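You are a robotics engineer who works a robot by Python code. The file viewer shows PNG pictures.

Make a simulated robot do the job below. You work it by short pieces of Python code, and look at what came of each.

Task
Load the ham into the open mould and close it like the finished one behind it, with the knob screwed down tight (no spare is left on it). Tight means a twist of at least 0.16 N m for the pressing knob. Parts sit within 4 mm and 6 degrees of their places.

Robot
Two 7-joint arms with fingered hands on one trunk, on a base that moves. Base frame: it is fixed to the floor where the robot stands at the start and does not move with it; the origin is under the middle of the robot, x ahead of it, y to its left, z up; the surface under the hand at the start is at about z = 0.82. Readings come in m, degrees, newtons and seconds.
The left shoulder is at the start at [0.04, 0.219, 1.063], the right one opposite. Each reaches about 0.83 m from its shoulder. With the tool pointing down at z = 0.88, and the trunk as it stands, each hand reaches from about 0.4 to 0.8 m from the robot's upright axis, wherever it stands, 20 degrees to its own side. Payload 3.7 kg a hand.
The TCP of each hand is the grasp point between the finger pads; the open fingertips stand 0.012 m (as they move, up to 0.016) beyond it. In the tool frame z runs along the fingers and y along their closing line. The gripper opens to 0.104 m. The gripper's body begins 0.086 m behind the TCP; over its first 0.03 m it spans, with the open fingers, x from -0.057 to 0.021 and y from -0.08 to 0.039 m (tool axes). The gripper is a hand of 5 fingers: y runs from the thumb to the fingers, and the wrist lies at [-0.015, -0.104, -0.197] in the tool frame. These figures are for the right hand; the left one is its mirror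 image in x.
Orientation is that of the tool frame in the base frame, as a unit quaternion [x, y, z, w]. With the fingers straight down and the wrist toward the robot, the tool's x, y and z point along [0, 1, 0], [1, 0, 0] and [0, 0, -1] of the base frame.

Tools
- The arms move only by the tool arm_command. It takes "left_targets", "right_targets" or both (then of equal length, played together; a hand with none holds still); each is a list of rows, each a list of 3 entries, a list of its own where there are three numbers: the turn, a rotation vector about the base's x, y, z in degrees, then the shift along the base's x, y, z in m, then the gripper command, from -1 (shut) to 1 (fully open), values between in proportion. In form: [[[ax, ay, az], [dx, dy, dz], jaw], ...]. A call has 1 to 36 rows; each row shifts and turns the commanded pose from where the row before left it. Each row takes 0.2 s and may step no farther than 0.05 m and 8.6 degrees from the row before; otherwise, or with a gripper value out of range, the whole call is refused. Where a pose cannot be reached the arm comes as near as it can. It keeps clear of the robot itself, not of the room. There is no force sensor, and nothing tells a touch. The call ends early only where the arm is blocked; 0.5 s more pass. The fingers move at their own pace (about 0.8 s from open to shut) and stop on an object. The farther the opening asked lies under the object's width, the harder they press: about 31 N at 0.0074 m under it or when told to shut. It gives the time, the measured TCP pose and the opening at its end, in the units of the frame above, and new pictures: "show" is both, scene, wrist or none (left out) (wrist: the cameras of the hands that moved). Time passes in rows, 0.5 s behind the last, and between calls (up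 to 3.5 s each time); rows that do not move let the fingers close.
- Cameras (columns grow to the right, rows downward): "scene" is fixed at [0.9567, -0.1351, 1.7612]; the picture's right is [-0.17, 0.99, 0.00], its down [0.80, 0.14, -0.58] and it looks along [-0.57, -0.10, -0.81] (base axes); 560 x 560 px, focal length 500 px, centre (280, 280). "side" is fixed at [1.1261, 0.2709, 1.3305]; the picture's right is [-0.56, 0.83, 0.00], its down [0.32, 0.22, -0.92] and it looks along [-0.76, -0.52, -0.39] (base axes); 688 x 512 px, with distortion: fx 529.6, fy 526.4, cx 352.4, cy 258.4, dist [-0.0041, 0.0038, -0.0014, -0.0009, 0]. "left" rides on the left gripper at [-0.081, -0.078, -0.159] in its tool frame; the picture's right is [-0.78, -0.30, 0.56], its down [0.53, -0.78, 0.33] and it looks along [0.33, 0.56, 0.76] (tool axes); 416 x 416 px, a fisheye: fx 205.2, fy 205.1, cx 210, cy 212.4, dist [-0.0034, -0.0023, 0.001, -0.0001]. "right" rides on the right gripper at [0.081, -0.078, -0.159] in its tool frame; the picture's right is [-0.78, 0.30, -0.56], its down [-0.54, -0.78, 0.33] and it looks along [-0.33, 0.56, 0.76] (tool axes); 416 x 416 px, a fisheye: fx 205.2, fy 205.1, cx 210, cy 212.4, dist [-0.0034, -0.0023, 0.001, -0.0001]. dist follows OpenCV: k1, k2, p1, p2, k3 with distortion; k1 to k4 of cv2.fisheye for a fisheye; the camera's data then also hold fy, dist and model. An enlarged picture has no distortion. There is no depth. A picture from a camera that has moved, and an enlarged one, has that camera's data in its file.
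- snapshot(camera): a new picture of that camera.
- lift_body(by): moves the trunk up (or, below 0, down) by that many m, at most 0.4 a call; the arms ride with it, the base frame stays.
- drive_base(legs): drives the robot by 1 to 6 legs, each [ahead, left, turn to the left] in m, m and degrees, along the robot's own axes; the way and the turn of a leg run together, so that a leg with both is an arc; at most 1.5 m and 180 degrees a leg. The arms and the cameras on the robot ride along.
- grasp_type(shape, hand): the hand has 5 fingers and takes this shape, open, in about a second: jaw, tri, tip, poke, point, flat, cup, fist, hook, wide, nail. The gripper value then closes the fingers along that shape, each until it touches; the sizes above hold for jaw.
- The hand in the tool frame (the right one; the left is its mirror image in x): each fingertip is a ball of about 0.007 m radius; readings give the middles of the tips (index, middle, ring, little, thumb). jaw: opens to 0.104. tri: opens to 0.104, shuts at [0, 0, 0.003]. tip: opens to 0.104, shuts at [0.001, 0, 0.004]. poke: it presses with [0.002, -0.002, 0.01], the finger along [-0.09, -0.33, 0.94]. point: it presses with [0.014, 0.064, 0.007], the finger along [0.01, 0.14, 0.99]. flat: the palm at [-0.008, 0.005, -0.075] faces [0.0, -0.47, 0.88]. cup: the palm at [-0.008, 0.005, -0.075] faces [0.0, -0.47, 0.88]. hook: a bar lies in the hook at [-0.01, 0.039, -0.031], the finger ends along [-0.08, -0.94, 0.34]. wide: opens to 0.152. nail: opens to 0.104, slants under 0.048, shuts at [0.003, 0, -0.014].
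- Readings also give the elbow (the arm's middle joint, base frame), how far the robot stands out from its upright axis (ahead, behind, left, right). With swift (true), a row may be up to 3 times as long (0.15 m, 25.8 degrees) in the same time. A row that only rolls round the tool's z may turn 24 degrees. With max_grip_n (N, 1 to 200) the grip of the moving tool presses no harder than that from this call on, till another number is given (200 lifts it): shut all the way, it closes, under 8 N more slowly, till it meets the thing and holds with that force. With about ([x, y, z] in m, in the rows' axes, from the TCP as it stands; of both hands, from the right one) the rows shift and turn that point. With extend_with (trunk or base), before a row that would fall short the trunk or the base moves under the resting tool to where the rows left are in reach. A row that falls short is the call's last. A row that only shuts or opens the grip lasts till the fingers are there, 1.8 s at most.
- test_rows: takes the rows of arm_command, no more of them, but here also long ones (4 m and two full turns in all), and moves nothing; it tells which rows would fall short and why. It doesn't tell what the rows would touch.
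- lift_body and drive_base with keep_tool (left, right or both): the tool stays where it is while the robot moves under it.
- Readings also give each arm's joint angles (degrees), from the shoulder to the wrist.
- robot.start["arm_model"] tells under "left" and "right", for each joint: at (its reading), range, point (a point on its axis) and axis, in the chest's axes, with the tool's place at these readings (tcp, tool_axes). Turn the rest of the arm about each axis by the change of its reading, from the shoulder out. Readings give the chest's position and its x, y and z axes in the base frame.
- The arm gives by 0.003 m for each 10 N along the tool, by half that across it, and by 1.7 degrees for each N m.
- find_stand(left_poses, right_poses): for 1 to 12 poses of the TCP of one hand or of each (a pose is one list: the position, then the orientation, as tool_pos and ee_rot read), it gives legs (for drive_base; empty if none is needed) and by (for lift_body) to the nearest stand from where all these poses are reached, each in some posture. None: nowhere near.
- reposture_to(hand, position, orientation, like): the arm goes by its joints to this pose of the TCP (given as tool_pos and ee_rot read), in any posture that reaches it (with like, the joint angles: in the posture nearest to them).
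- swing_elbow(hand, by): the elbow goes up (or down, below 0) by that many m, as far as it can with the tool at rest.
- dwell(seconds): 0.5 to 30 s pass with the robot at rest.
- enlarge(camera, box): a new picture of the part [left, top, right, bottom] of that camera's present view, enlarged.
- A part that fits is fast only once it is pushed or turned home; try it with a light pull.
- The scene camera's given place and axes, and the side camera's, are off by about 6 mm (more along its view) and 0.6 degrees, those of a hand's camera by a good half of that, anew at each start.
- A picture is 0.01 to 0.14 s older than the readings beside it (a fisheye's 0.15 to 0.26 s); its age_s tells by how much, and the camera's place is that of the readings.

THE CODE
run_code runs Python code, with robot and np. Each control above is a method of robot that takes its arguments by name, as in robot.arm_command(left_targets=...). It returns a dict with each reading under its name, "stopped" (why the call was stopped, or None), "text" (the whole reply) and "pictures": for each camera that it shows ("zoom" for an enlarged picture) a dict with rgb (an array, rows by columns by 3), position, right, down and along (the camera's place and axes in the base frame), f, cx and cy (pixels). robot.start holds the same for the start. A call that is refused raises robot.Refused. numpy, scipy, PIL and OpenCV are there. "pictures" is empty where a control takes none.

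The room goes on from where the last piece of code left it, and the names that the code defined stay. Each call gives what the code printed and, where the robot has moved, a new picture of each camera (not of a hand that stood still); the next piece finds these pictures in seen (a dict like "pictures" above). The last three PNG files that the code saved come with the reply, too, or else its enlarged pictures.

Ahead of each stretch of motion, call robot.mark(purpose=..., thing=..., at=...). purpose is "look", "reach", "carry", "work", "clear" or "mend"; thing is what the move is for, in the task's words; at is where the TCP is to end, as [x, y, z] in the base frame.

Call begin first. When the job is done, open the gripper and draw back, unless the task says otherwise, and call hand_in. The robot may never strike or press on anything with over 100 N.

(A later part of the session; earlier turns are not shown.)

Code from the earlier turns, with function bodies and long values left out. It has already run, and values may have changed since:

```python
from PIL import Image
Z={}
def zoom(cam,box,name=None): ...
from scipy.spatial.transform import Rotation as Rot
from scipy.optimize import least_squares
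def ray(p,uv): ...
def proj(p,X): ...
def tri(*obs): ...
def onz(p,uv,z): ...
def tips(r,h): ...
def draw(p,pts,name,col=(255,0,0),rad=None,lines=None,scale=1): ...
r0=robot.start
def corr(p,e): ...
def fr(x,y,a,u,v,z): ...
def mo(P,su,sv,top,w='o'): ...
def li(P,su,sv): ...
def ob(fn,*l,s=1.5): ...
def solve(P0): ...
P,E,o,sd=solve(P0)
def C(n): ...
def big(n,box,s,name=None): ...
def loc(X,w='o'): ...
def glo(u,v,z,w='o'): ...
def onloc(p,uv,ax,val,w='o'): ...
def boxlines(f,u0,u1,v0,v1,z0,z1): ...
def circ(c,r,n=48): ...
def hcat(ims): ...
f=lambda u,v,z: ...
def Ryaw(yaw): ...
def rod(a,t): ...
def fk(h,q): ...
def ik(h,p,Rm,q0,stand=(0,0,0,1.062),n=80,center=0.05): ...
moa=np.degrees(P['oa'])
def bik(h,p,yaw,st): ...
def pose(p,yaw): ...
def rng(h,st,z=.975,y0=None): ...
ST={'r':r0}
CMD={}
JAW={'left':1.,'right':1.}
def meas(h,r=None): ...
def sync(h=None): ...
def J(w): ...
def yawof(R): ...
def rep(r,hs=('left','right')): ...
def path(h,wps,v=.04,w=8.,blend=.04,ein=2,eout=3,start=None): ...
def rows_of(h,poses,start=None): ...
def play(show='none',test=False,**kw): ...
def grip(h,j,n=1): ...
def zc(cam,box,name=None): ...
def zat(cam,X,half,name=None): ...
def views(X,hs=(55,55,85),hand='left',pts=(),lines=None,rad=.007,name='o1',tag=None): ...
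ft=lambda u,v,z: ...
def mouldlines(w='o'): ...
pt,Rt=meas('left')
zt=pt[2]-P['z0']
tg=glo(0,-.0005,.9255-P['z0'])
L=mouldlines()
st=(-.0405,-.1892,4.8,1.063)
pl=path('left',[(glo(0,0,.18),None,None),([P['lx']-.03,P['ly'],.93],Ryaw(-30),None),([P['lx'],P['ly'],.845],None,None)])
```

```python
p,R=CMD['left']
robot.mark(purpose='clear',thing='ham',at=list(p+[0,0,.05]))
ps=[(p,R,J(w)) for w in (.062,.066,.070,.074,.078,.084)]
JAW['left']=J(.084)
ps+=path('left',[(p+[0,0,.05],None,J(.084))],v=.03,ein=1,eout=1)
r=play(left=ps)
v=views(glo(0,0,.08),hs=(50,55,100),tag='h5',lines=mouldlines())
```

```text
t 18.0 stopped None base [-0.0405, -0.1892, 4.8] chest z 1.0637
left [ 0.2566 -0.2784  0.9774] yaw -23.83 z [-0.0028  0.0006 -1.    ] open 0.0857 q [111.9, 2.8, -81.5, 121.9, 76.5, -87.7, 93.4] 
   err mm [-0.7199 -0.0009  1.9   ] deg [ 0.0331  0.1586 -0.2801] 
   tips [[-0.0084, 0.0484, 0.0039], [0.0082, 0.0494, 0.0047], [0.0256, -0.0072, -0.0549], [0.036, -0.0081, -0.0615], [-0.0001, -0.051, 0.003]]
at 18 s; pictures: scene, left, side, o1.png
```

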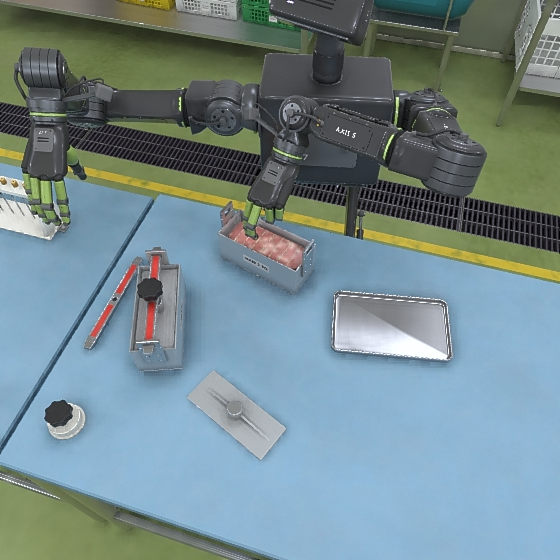

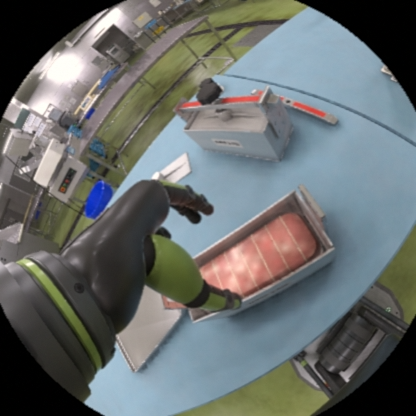

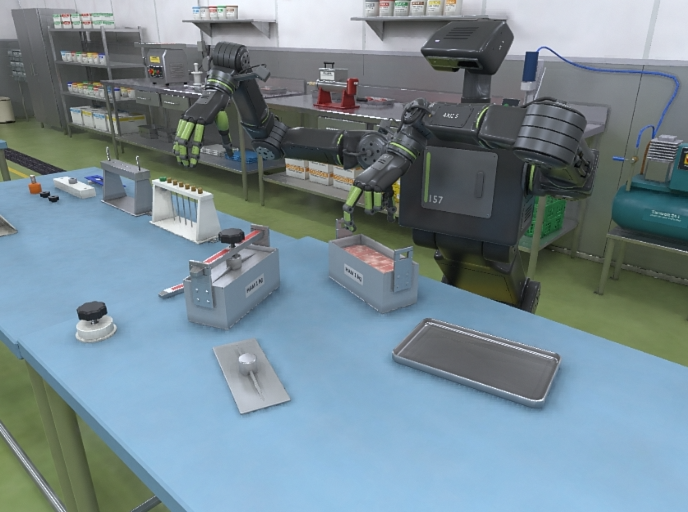

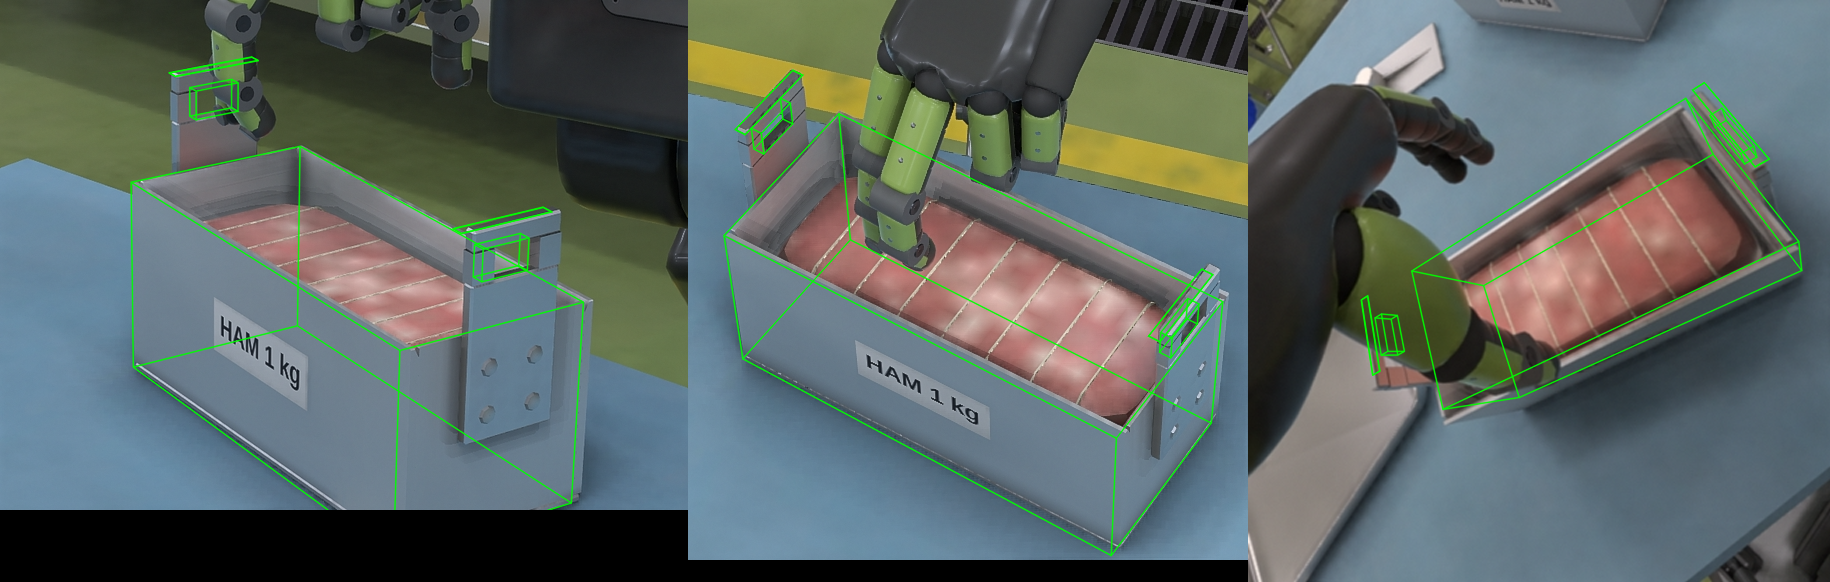

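```python
lg=np.array([P['lx'],P['ly'],.8445]);ly=-27
robot.mark(purpose='reach',thing='lid',at=list(lg))
pl=path('left',[([.40,-.27,.975],Ryaw(-25),J(.07)),(lg+[-.012,.004,.055],Ryaw(ly),J(.056)),(lg,None,None)],v=.04,blend=.035,eout=4)
play(left=pl,test=True)
r=play(left=pl)
v=views(lg,hs=(35,40,60),pts=tips(r,'left')[[0,1,4]],lines=circ([P['lx'],P['ly'],.8497],.015))
zoom('scene',[205,190,325,310],'s_m2');zoom('side',[310,200,440,330],'d_m2')
```

```text
14 every row is in reach
left fingertips at the last pose, as now bent (base frame): [[0.664, -0.302, 0.842], [0.673, -0.286, 0.842], [0.63, -0.246, 0.901], [0.634, -0.236, 0.908], [0.58, -0.249, 0.843]]
t 21.8 stopped None base [-0.0405, -0.1892, 4.8] chest z 1.0638
left [ 0.6226 -0.2717  0.8457] yaw -27.33 z [-0.0021  0.0034 -1.    ] open 0.0556 q [86.8, -17.4, -84.8, 23.1, 77.0, -52.9, 10.3] 
   err mm [-2.5448  0.5441  1.2   ] deg [ 0.1954  0.1198 -0.3256] 
   tips [[-0.0087, 0.0343, 0.0042], [0.0094, 0.0353, 0.004], [0.0252, -0.0074, -0.0558], [0.036, -0.0081, -0.0615], [0.0005, -0.0355, 0.0029]]
at 22 s; pictures: scene, left, side, o1.png, s_m2.png, d_m2.png
```

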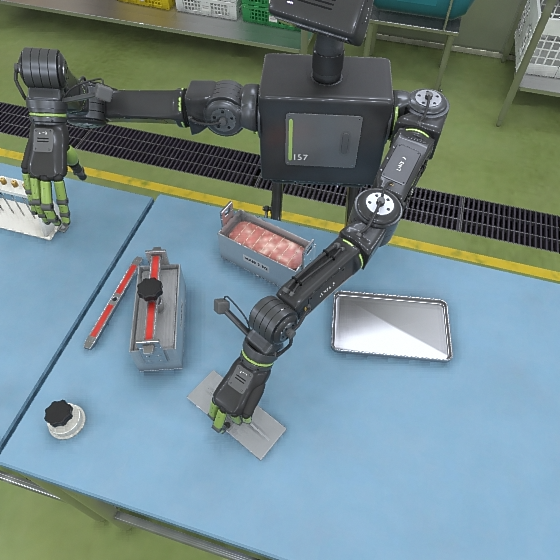

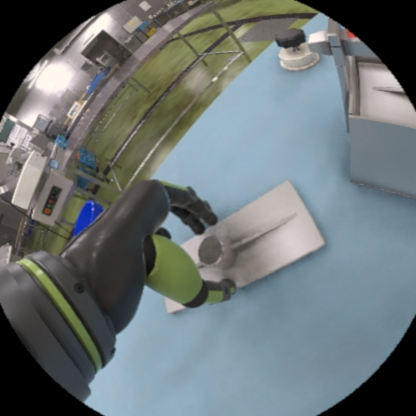

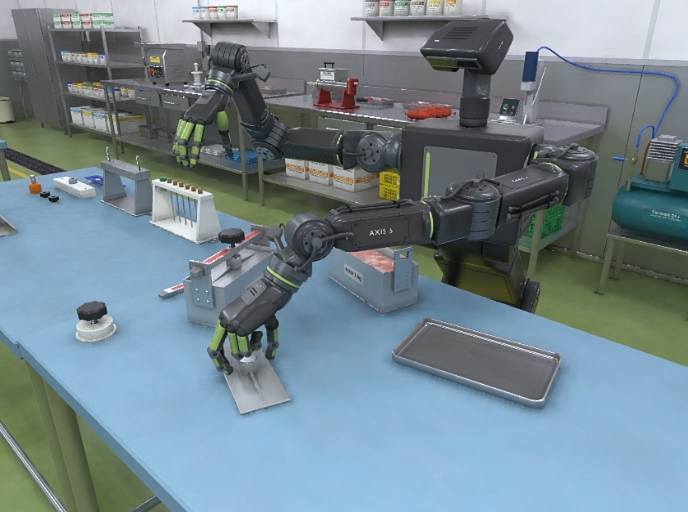

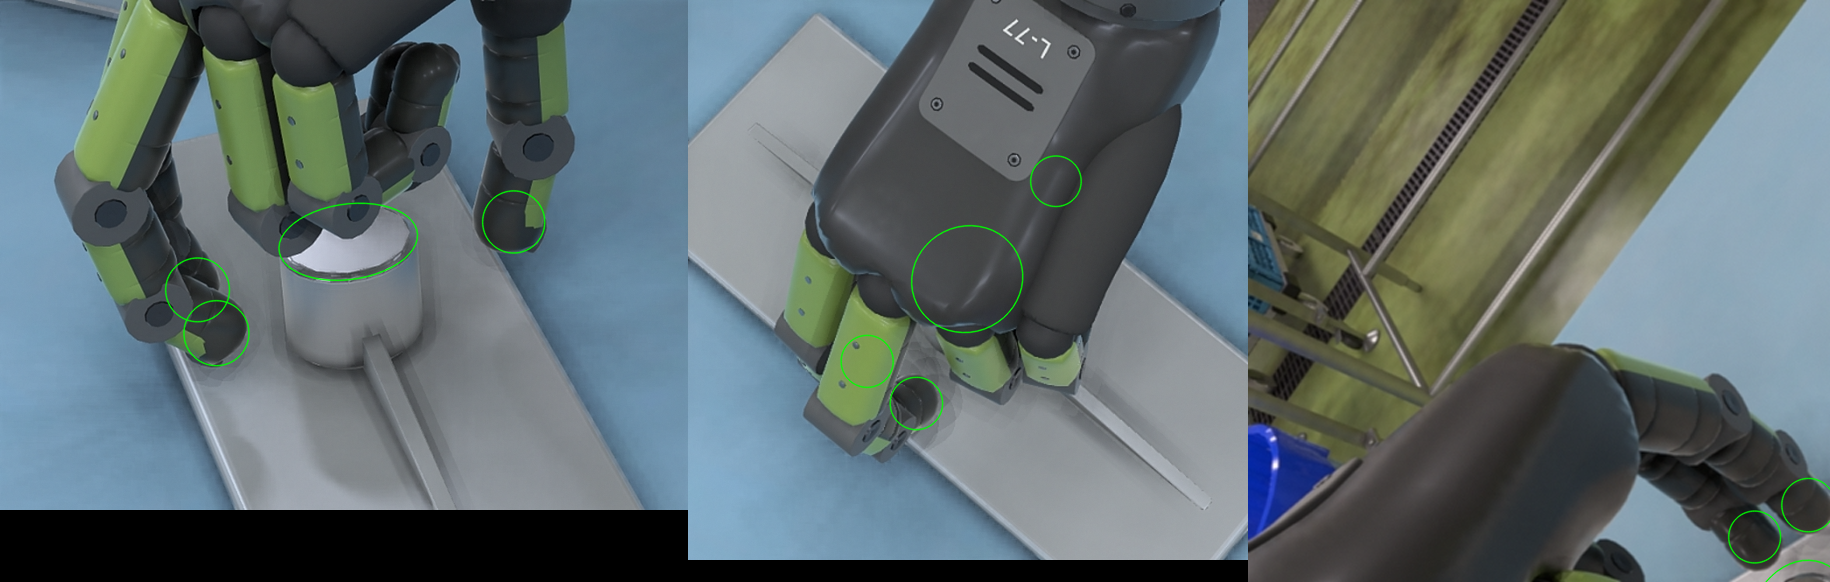

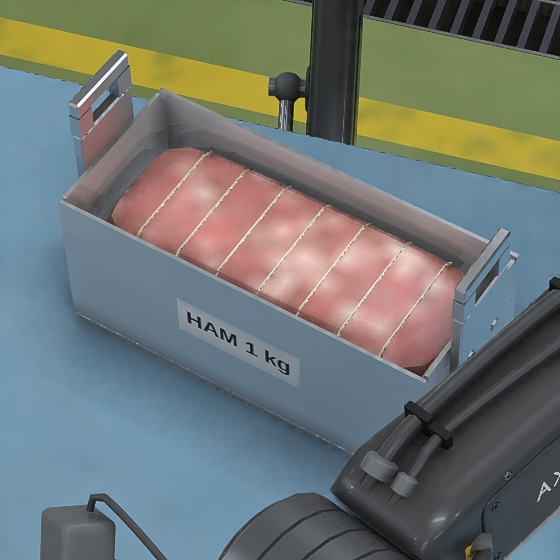

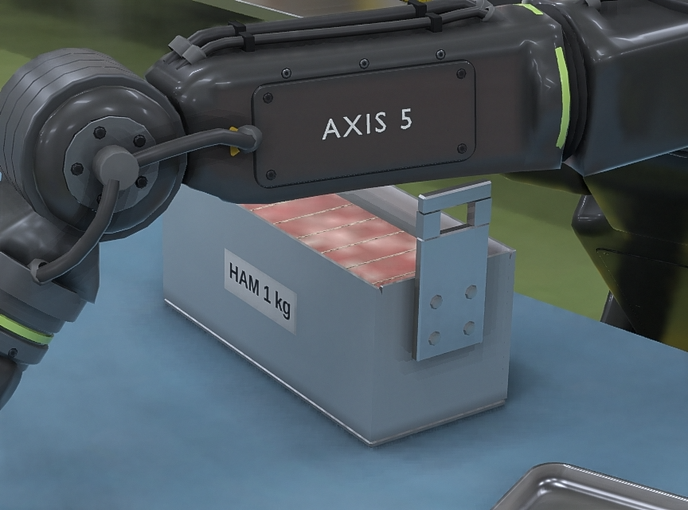

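```python
def zat(cam,X,half,name=None):
    base=r0['pictures'][cam] if cam in ('scene','side') else robot.snapshot(camera=cam)['pictures'][cam]
    p=corr(base,E[cam[0] if cam!='side' else 'd'])
    c=proj(p,np.array(X));H,W=p['rgb'].shape[:2];hw=half*W/H
    x0=int(np.clip(c[0]-hw,0,W-2*hw));y0=int(np.clip(c[1]-half,0,H-2*half))
    return zc(cam,[x0,y0,x0+int(2*hw),y0+int(2*half)],name)
def fitmould(obs):
    def res(x):
        Q=dict(P);Q['ox'],Q['oy'],Q['oa']=x
        return np.concatenate([proj(C(n),mo(Q,*c))-uv for n,c,uv in obs])
    o=least_squares(res,[P['ox'],P['oy'],P['oa']]);print(o.x,np.degrees(o.x[2]),o.fun.round(1));return o.x
x=fitmould([('s_m2',(-1,-1,1),(59,203)),('s_m2',(1,-1,1),(425,381)),('s_m2',(1,1,1),(519,254)),('s_m2',(-1,1,1),(162,90)),('s_m2',(-1,-1,0),(76,314)),
 ('d_m2',(1,-1,1),(380,286)),('d_m2',(1,1,1),(515,250)),('d_m2',(-1,-1,0),(165,302)),('d_m2',(1,-1,0),(372,445)),('d_m2',(1,1,0),(505,401))])
P['ox'],P['oy'],P['oa']=x;moa=np.degrees(P['oa'])
p,R=CMD['left'];p2=p+[.002,-.0005,-.0015]
robot.mark(purpose='reach',thing='lid',at=list(p2))
r=play(left=[(p2,R,J(.046)),(p2,R,-1)],max_grip_n=22)
v=views(lg,hs=(35,40,60),pts=tips(r,'left')[[0,1,4]],lines=circ([P['lx'],P['ly'],.8497],.015))
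```

```text
[ 0.2544 -0.2767  1.1842] 67.84685489597149 [ 0.3 -0.4 -0.   0.1 -1.   0.5 -0.9 -0.8  0.2  0.4 -1.8  1.7  1.1 -0.7 -0.7 -1.   1.   0.3  1.7  0.6]
t 23.9 stopped None base [-0.0406, -0.1892, 4.8] chest z 1.0638
left [ 0.6275 -0.2738  0.8436] yaw -27.33 z [-0.0021  0.0034 -1.    ] open 0.0183 q [86.7, -19.9, -83.8, 17.8, 78.0, -52.4, 6.8] 
   err mm [ 0.3552 -1.0559  0.6   ] deg [ 0.1954  0.1198 -0.3256] 
   tips [[-0.0104, 0.0152, 0.004], [0.0095, 0.016, 0.0037], [0.0246, -0.0073, -0.0602], [0.0367, -0.0085, -0.066], [0.0, -0.02, 0.0029]]
at 24 s; pictures: scene, left, side, o1.png
```

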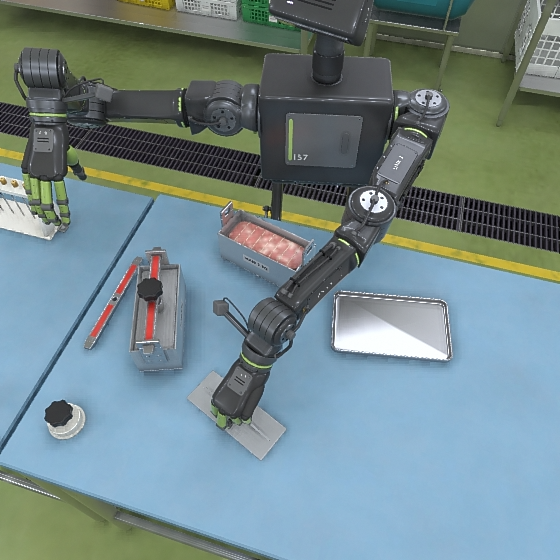

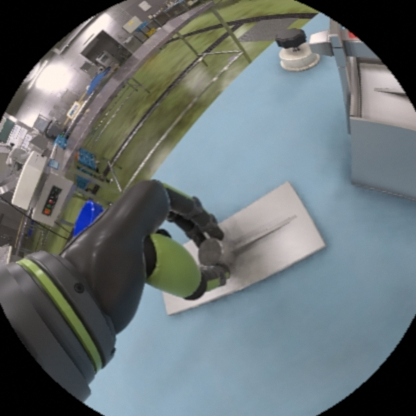

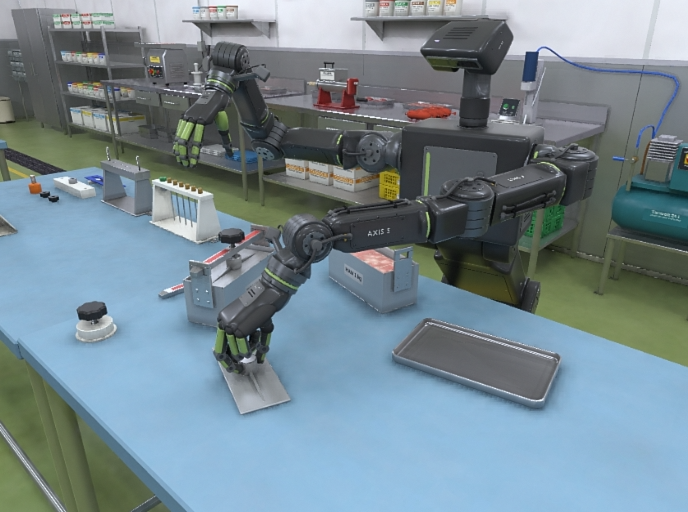

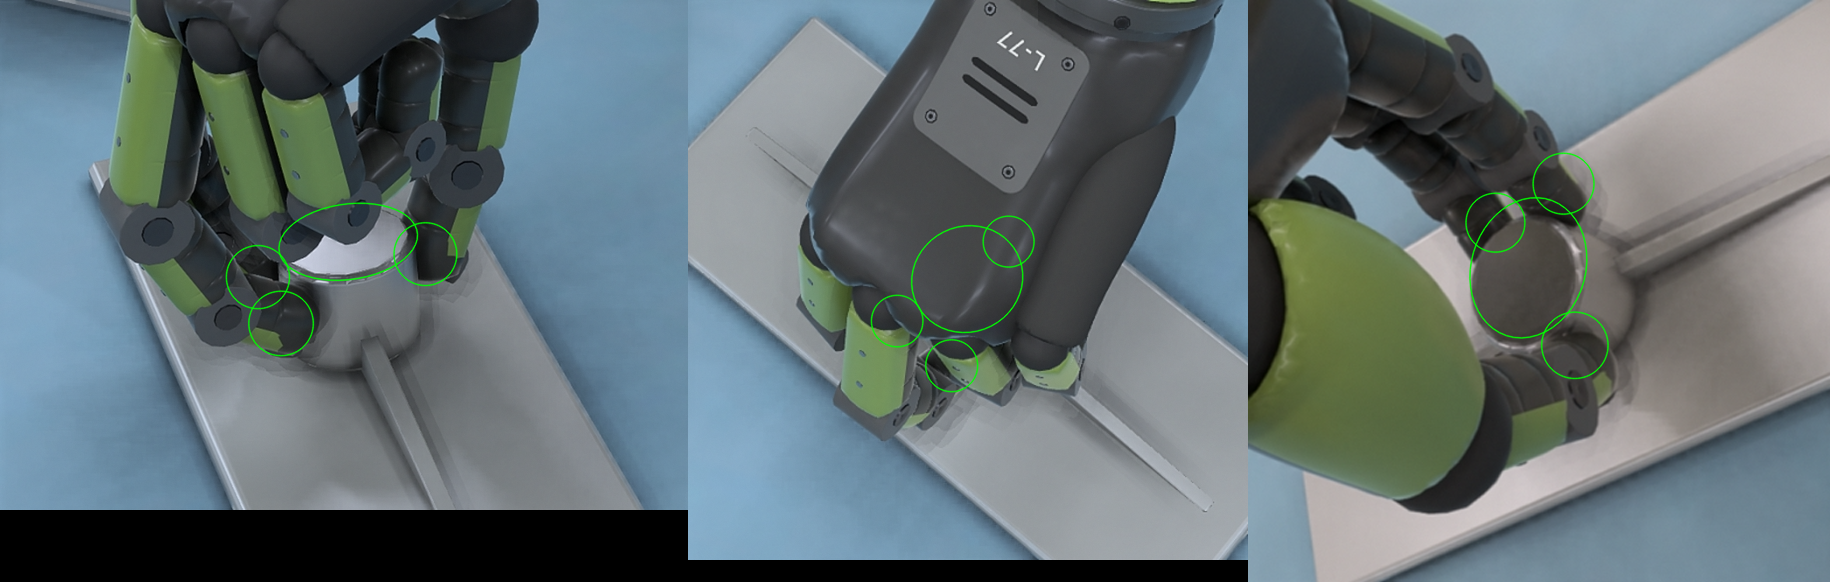

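```python
p,R=CMD['left']
tg=glo(0,-.002,.984-P['z0'])
robot.mark(purpose='carry',thing='lid',at=list(tg))
pl=path('left',[(p+[-.008,.002,.05],None,-1),([.40,-.275,.995],Ryaw(-22),None),(tg,Ryaw(moa-87.05),None)],v=.036,blend=.04,ein=3,eout=3)
r=play(left=pl)
pt,Rt=meas('left');print(loc(pt))
zl=pt[2]-P['z0']-.0229
L=mouldlines()+boxlines(glo,-.0957,.0957,-.0376,.0376,zl+.0037,zl+.0037)
v=views(glo(0,0,.11),hs=(48,58,115),lines=L,tag='l2')
Image.fromarray(hcat([Z['d_l2']['rgb'],Z['s_l2']['rgb']])).save('o2.png')
```

```text
t 27.9 stopped None base [-0.0405, -0.1892, 4.8] chest z 1.0625
left [ 0.2563 -0.2776  0.9852] yaw -19.38 z [ 0.0023 -0.0033 -1.    ] open 0.0176 q [112.4, 1.3, -79.7, 120.5, 77.6, -91.8, 96.8] 
   err mm [ 0.0744 -0.1795  1.2   ] deg [-0.1868 -0.1328 -0.1744] 
   tips [[-0.0076, 0.0148, 0.0041], [0.0086, 0.0158, 0.0042], [0.025, -0.0044, -0.0663], [0.0368, -0.0057, -0.0713], [-0.0035, -0.0203, 0.0034]]
[-0.0001 -0.0021  0.1645]
at 28 s; pictures: scene, left, side, o1.png, o2.png
```

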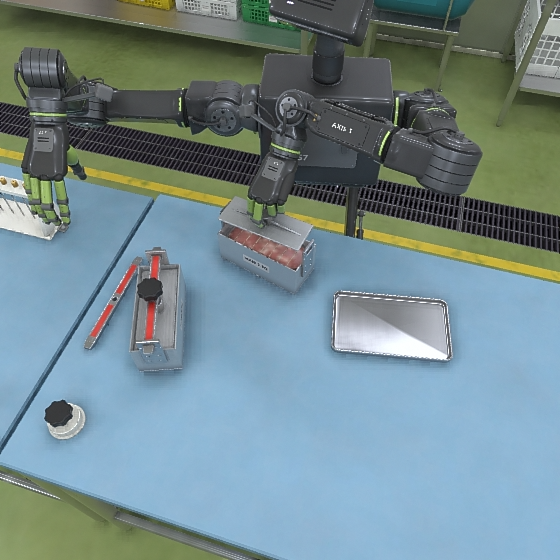

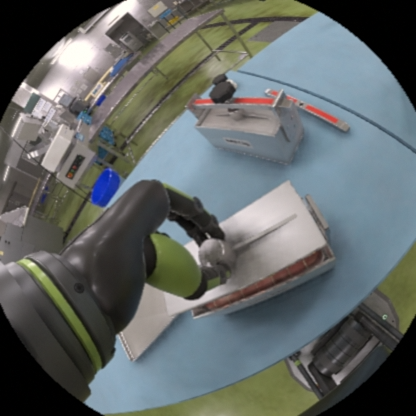

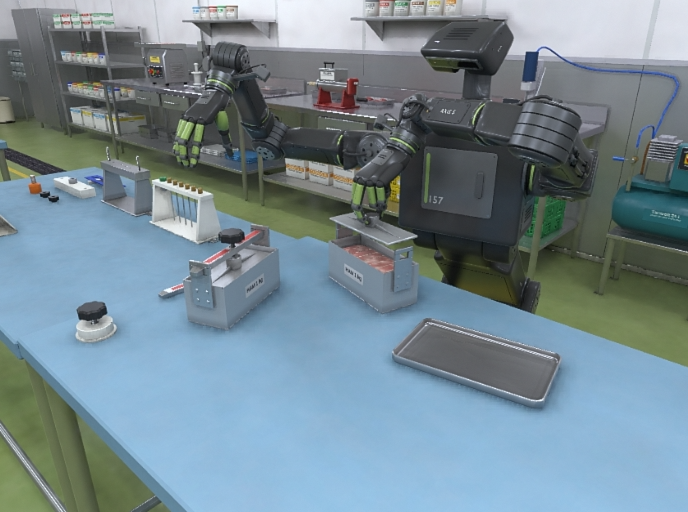

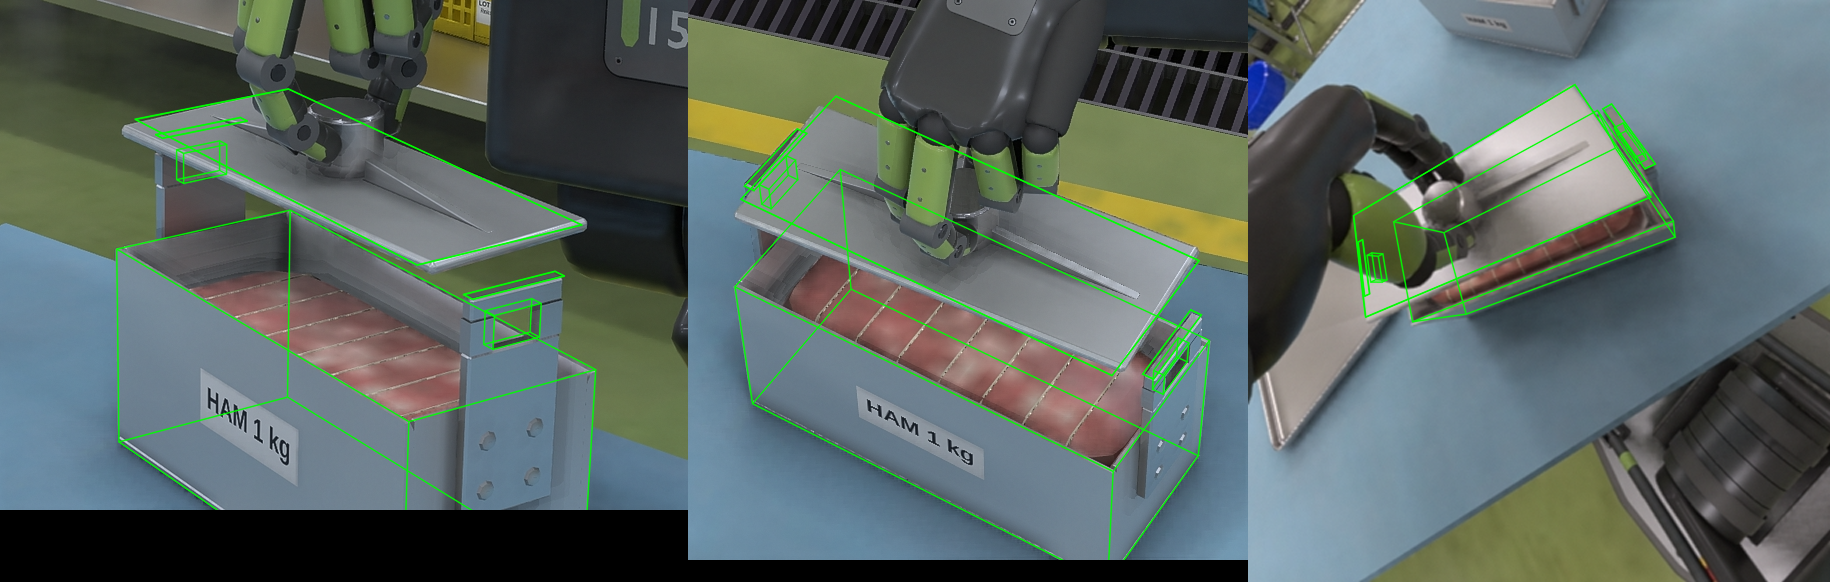

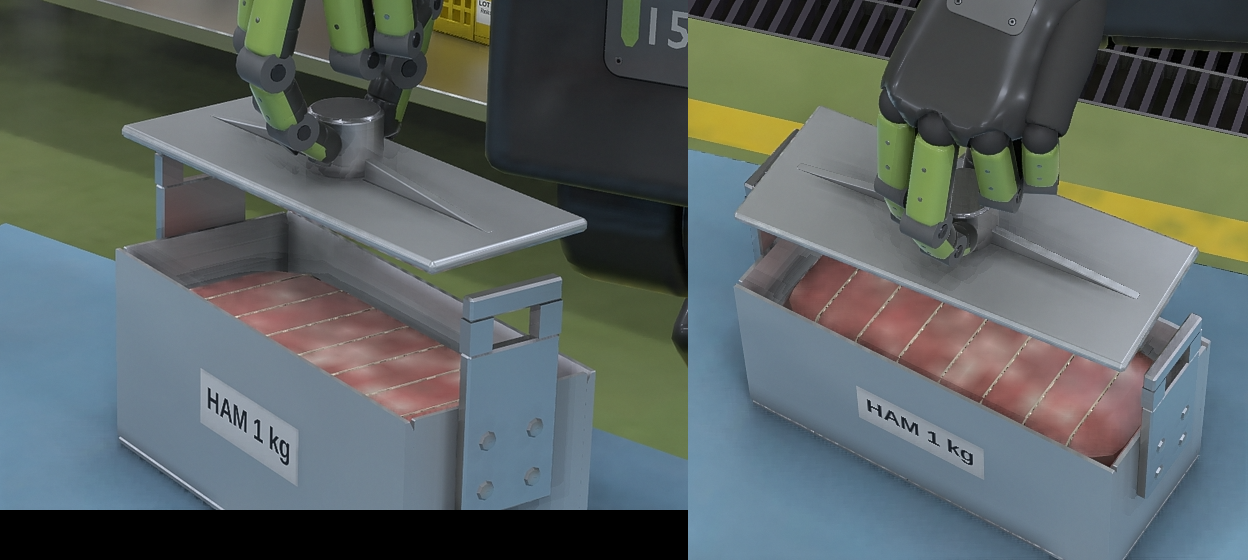

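```python
def fitrigid(obs,p0,Rinit):
    def res(x):
        R=Rot.from_rotvec(x[3:])*Rinit
        return np.concatenate([proj(C(n),p0+x[:3]+R.apply(c))-uv for n,c,uv in obs])
    o=least_squares(res,np.zeros(6),x_scale=.01);print('res',o.fun.round(1))
    return p0+o.x[:3],Rot.from_rotvec(o.x[3:])*Rinit
def Rm(): return Rot.from_euler('z',P['oa'])
a,b=.0957,.0376
lp,lR=fitrigid([('d_l2',(-a,-b,0),(122,128)),('d_l2',(a,-b,0),(433,263)),('d_l2',(a,b,0),(587,221)),('s_l2',(-a,-b,0),(47,214)),('s_l2',(-a,b,0),(133,106)),('s_l2',(a,b,0),(510,247)),('s_l2',(a,-b,0),(438,364))],glo(0,0,.145),Rm())
print(loc(lp)*1000,np.degrees((Rm().inv()*lR).as_rotvec()))
x=fitmould([('s_l2',(-1,-1,1),(47,286)),('s_l2',(1,-1,1),(425,471)),('s_l2',(1,1,1),(522,340)),('s_l2',(-1,-1,0),(63,402)),
 ('d_l2',(1,-1,1),(410,423)),('d_l2',(1,1,1),(596,370)),('d_l2',(-1,-1,0),(119,440)),('d_l2',(-1,-1,1),(116,250))])
```

```text
res [ 0.4 -0.3  2.2 -0.5  1.3 -0.9  0.  -0.2 -0.7  0.8 -0.2  0.9 -3.1  1.7]
[ -1.3501  -0.1244 143.9994] [-0.5555 -0.5259  4.2413]
[ 0.2543 -0.2767  1.1855] 67.92395888781294 [-0.1  0.9  0.4  0.1 -0.6  0.1  1.3  0.5 -0.6 -1.4  0.  -0.6 -0.2 -0.2  0.6 -0.8]
at 28 s; pictures: none, as the robot has not moved
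```

```python
p,R=CMD['left']
dR=Rm()*lR.inv()
d=glo(0,0,.144)-lp;d[2]=0
robot.mark(purpose='carry',thing='lid',at=list(p+d-[0,0,.048]))
pl=path('left',[(p+d-[0,0,.005],dR*R,-1),(p+d-[0,0,.048],None,None)],v=.014,w=3,blend=.002,ein=1,eout=2)
r=play(left=pl)
pt,Rt=meas('left');print(loc(pt))
zl=.096
L=boxlines(glo,-.0957,.0957,-.0376,.0376,zl,zl)
v=views(glo(0,0,.09),hs=(42,55,110),lines=L,tag='l3')
```

```text
t 29.8 stopped None base [-0.0405, -0.1892, 4.8] chest z 1.0628
left [ 0.2561 -0.2755  0.9369] yaw -23.67 z [-0.0089 -0.001  -1.    ] open 0.0176 q [107.3, 2.2, -85.9, 124.6, 70.3, -87.2, 96.6] 
   err mm [-0.5195  0.6231  0.9   ] deg [ 0.1897 -0.2139 -0.225 ] 
   tips [[-0.0076, 0.0148, 0.0041], [0.0101, 0.0163, 0.004], [0.025, -0.0044, -0.0663], [0.0368, -0.0057, -0.0713], [-0.0013, -0.0202, 0.0038]]
[ 0.0017 -0.0012  0.1162]
at 30 s; pictures: scene, left, side, o1.png
```

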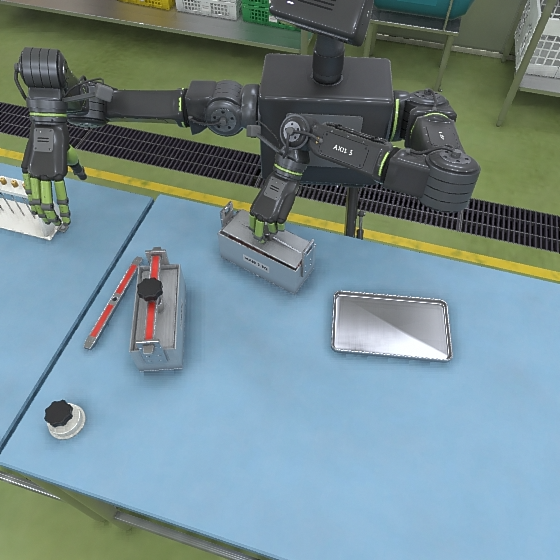

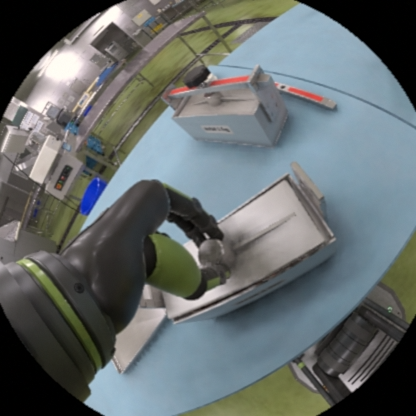

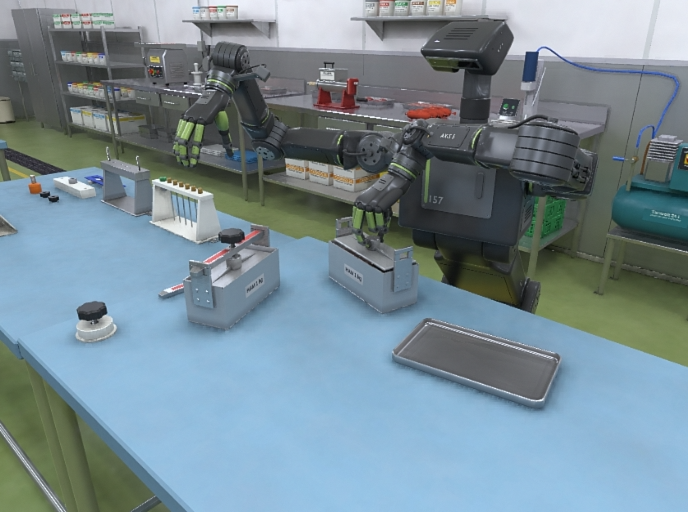

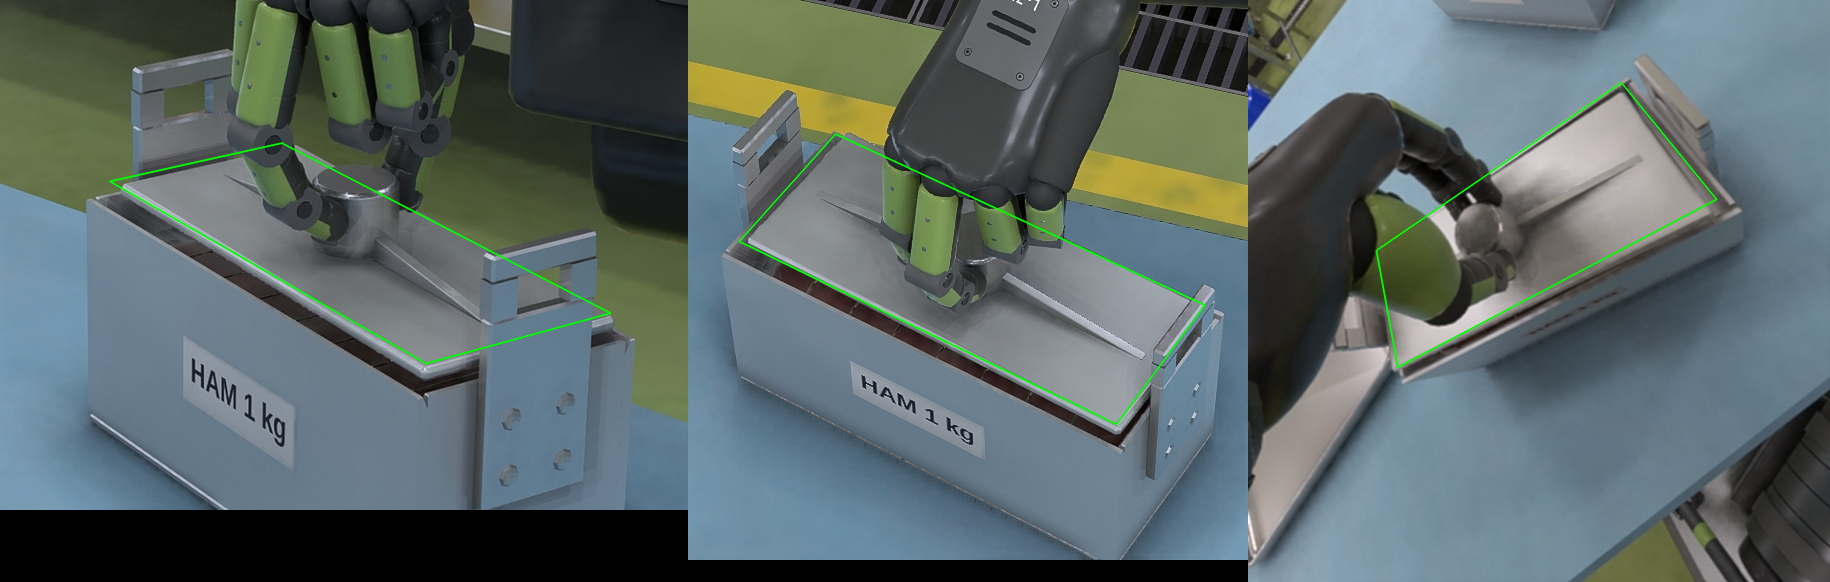

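```python
lp,lR=fitrigid([('d_l3',(-a,-b,0),(122,184)),('d_l3',(a,-b,0),(424,369)),('d_l3',(a,b,0),(612,320)),('s_l3',(-a,-b,0),(60,240)),('s_l3',(-a,b,0),(159,135)),('s_l3',(a,-b,0),(431,429))],glo(0,0,.095),Rm())
print(loc(lp)*1000,np.degrees((Rm().inv()*lR).as_rotvec()))
p,R=CMD['left']
dy=np.degrees((Rm()*lR.inv()).as_rotvec())[2]
d=glo(0,0,.1)-lp;d[2]=0
dz=loc(lp)[2]-.0785
assert np.linalg.norm(d)<.004 and abs(dy)<2
robot.mark(purpose='carry',thing='lid',at=list(p+d-[0,0,dz]))
R2=Rot.from_euler('z',dy,degrees=True)*R
ps=[(p+d-[0,0,z],R2,-1) for z in (0.0005,.003,.008,.012,dz-.001,dz)]
r=play(left=ps)
v=views(glo(0,0,.08),hs=(42,55,110),tag='l4',lines=boxlines(glo,-.0957,.0957,-.0376,.0376,.0785,.0785))
```

```text
res [-0.9  0.4  0.3 -0.7  1.5  0.3 -0.3 -0.2  0.5 -0.4 -1.3  1. ]
[ 2.8028  0.8591 95.0063] [-0.0867 -0.2248 -1.6482]
t 31.1 stopped None base [-0.0406, -0.1892, 4.8] chest z 1.0628
left [ 0.2578 -0.2781  0.9198] yaw -21.92 z [-0.0099 -0.0067 -0.9999] open 0.0176 q [105.8, 0.8, -88.2, 124.6, 67.6, -87.4, 99.9] 
   err mm [1.4417 0.9429 0.3063] deg [-0.1144 -0.1461 -0.1236] 
   tips [[-0.0094, 0.0141, 0.0047], [0.0101, 0.0163, 0.004], [0.025, -0.0044, -0.0663], [0.0368, -0.0057, -0.0713], [-0.0005, -0.0206, 0.0032]]
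at 31 s; pictures: scene, left, side, o1.png
```

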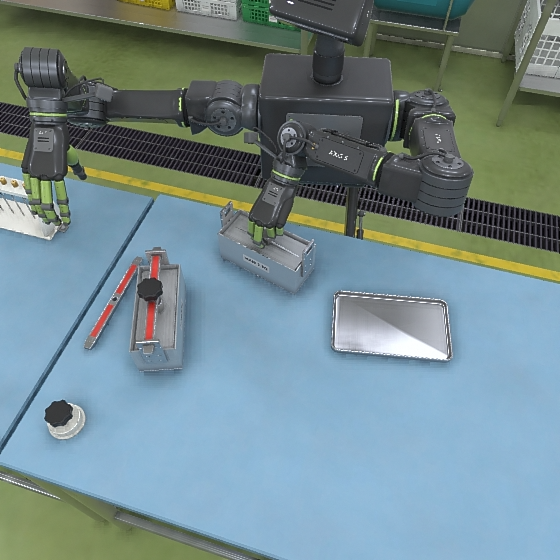

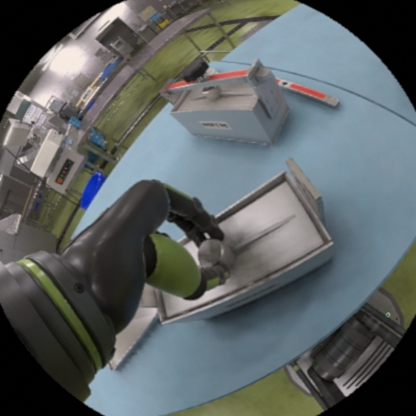

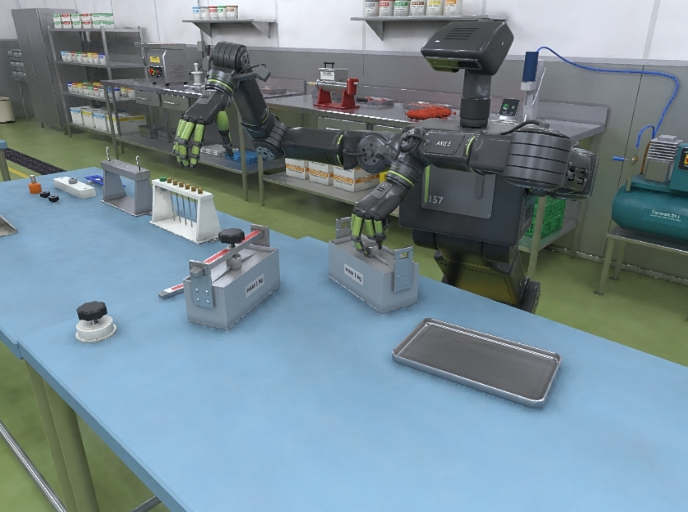

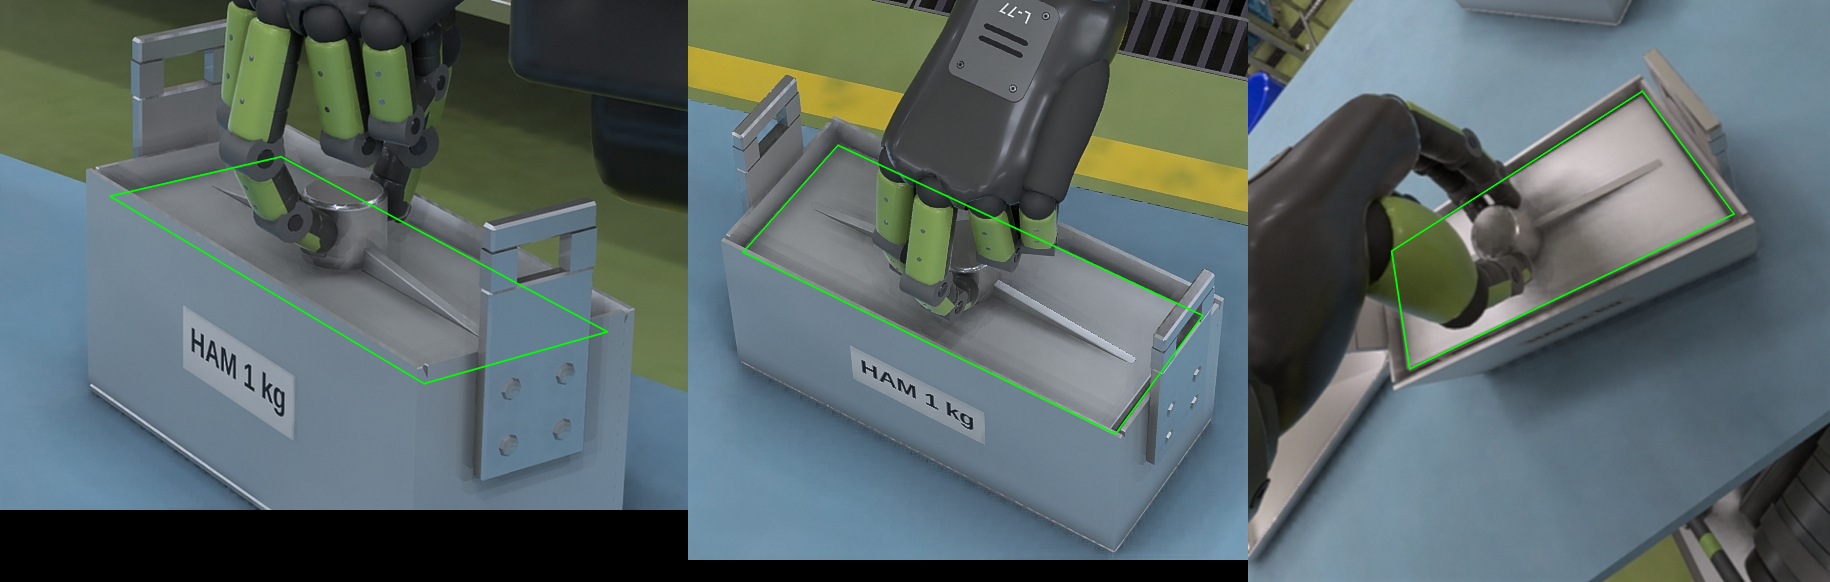

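```python
P['ox'],P['oy'],P['oa']=.2543,-.2767,1.185;moa=np.degrees(P['oa'])
p,R=CMD['left']
park=np.array([.30,-.01,1.0])
robot.mark(purpose='clear',thing='lid',at=list(park))
JAW['left']=J(.044)
plL=[(p,R,J(.036)),(p,R,J(.044))]+path('left',[(p+[0,0,.085],None,J(.044)),(park,Ryaw(-20),J(.06))],v=.04,blend=.035,ein=2)
play(left=plL,test=True)
r=play(left=plL,max_grip_n=200)
bg=np.array([.4168,-.5907,.8335]);by=82.45
robot.mark(purpose='reach',thing='bar',at=list(bg))
r=robot.grasp_type(shape='tri',hand='right');rep(r,['right'])
plR=path('right',[(bg+[-.01,-.02,.13],Ryaw(by-10),J(.046)),(bg+[0,0,.05],Ryaw(by),J(.042)),(bg+[0,0,.002],None,None)],v=.035,blend=.03,eout=4)
t=play(right=plR,test=True)
if 'every row' in t['text']: r=play(right=plR)
```

```text
14 every row is in reach
left fingertips at the last pose, as now bent (base frame): [[0.311, -0.023, 0.997], [0.318, -0.005, 0.997], [0.304, 0.016, 1.067], [0.308, 0.027, 1.072], [0.281, -0.002, 0.998]]
t 35.2 stopped None base [-0.0406, -0.1892, 4.8] chest z 1.064
left [ 0.2996 -0.0081  1.002 ] yaw -20.04 z [ 0.0044  0.0007 -1.    ] open 0.0581 q [102.8, 59.5, -69.5, 136.8, 87.6, -84.7, 54.5] 
   err mm [-0.4  1.9  2. ] deg [ 0.0376 -0.2536 -0.0441] 
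   tips [[-0.0095, 0.0354, 0.0034], [0.0093, 0.0365, 0.0045], [0.0249, -0.0071, -0.055], [0.0359, -0.0079, -0.0611], [0.0, -0.038, 0.0031]]
t 36.1 stopped None base [-0.0405, -0.1892, 4.8] chest z 1.064
right [ 0.3542 -0.6272  1.0786] yaw 4.94 z [-0.0015  0.0014 -1.    ] open 0.1022 q [6.7, 87.3, 40.4, 105.9, 90.4, -100.3, 14.5] 
   err mm [-1.   0.3  0.3] deg [-0.007   0.1619  0.0776] 
   tips [[0.0088, 0.0583, 0.0035], [-0.0094, 0.0587, 0.0042], [-0.0254, -0.0066, -0.0526], [-0.0351, -0.009, -0.0571], [0.0003, -0.0596, 0.0025]]
16 every row is in reach
right fingertips at the last pose, as now bent (base frame): [[0.414, -0.53, 0.835], [0.432, -0.532, 0.834], [0.439, -0.599, 0.89], [0.45, -0.603, 0.895], [0.408, -0.647, 0.836]]
t 40.3 stopped None base [-0.0405, -0.1892, 4.8] chest z 1.0643
right [ 0.4143 -0.5887  0.8377] yaw 82.43 z [-0.0003 -0.004  -1.    ] open 0.0413 q [-46.8, 108.5, 26.2, 80.6, 146.2, -68.0, -92.9] 
   err mm [-2.5  2.   2.2] deg [-0.2286  0.0151 -0.0172] 
   tips [[0.0086, 0.027, 0.004], [-0.0087, 0.0283, 0.0036], [-0.0252, -0.007, -0.0548], [-0.0359, -0.0086, -0.0621], [0.0005, -0.0293, 0.0027]]
at 40 s; pictures: scene, right, left, side
```

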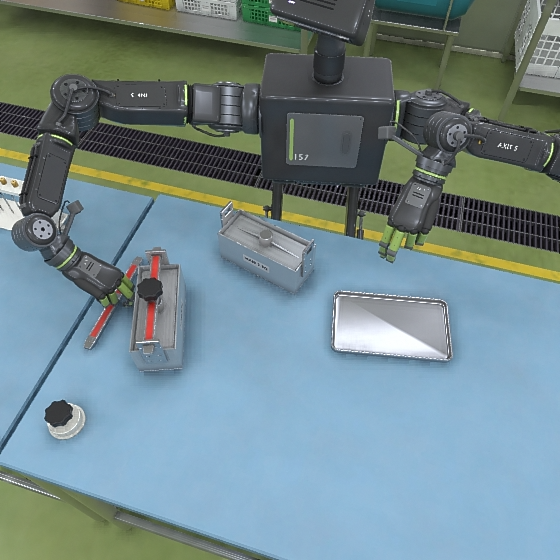

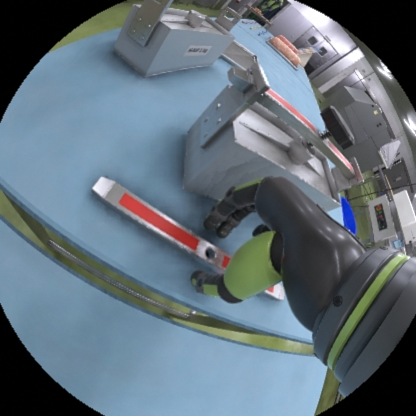

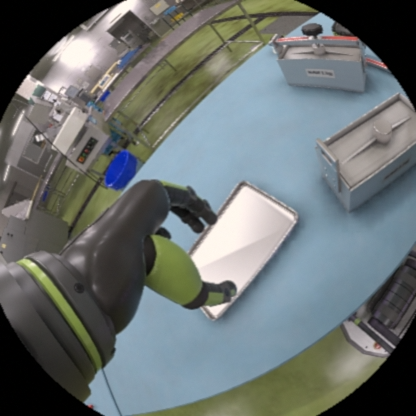

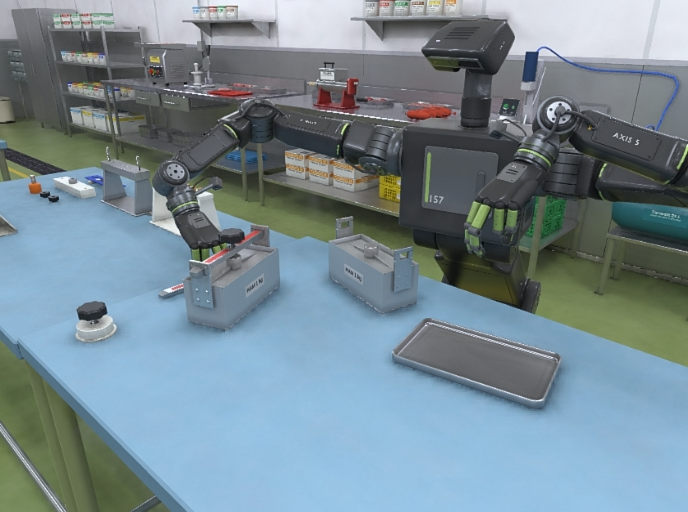

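```python
def barlines(c,R):
    g=lambda u,v,z:c+R.apply([u,v,z])
    L=boxlines(g,-.111,.111,-.01,.01,-.006,.006)
    for s in (-1,1):
        L+=boxlines(g,s*.125,s*.125,-.0072,.0072,-.0033,.0033)+boxlines(g,s*.016,s*.0985,-.0055,.0055,.0063,.0063)
    return L
bR0=Rot.from_euler('z',-7.55,degrees=True);bc0=np.array([.4168,-.5907,.8267])
v=views(bc0,hs=(45,50,85),hand='right',pts=tips(ST['r'],'right')[[0,1,4]],lines=barlines(bc0,bR0),tag='b1')
print(tips(ST['r'],'right'))
zoom('scene',[205,190,325,310],'s_m3');zoom('side',[310,200,440,330],'d_m3')
```

```text
[[ 0.4093 -0.5608  0.8336]
 [ 0.4267 -0.5618  0.834 ]
 [ 0.4384 -0.5987  0.8925]
 [ 0.4488 -0.6017  0.8998]
 [ 0.4099 -0.6177  0.8351]]
at 40 s; pictures: o1.png, s_m3.png, d_m3.png
```

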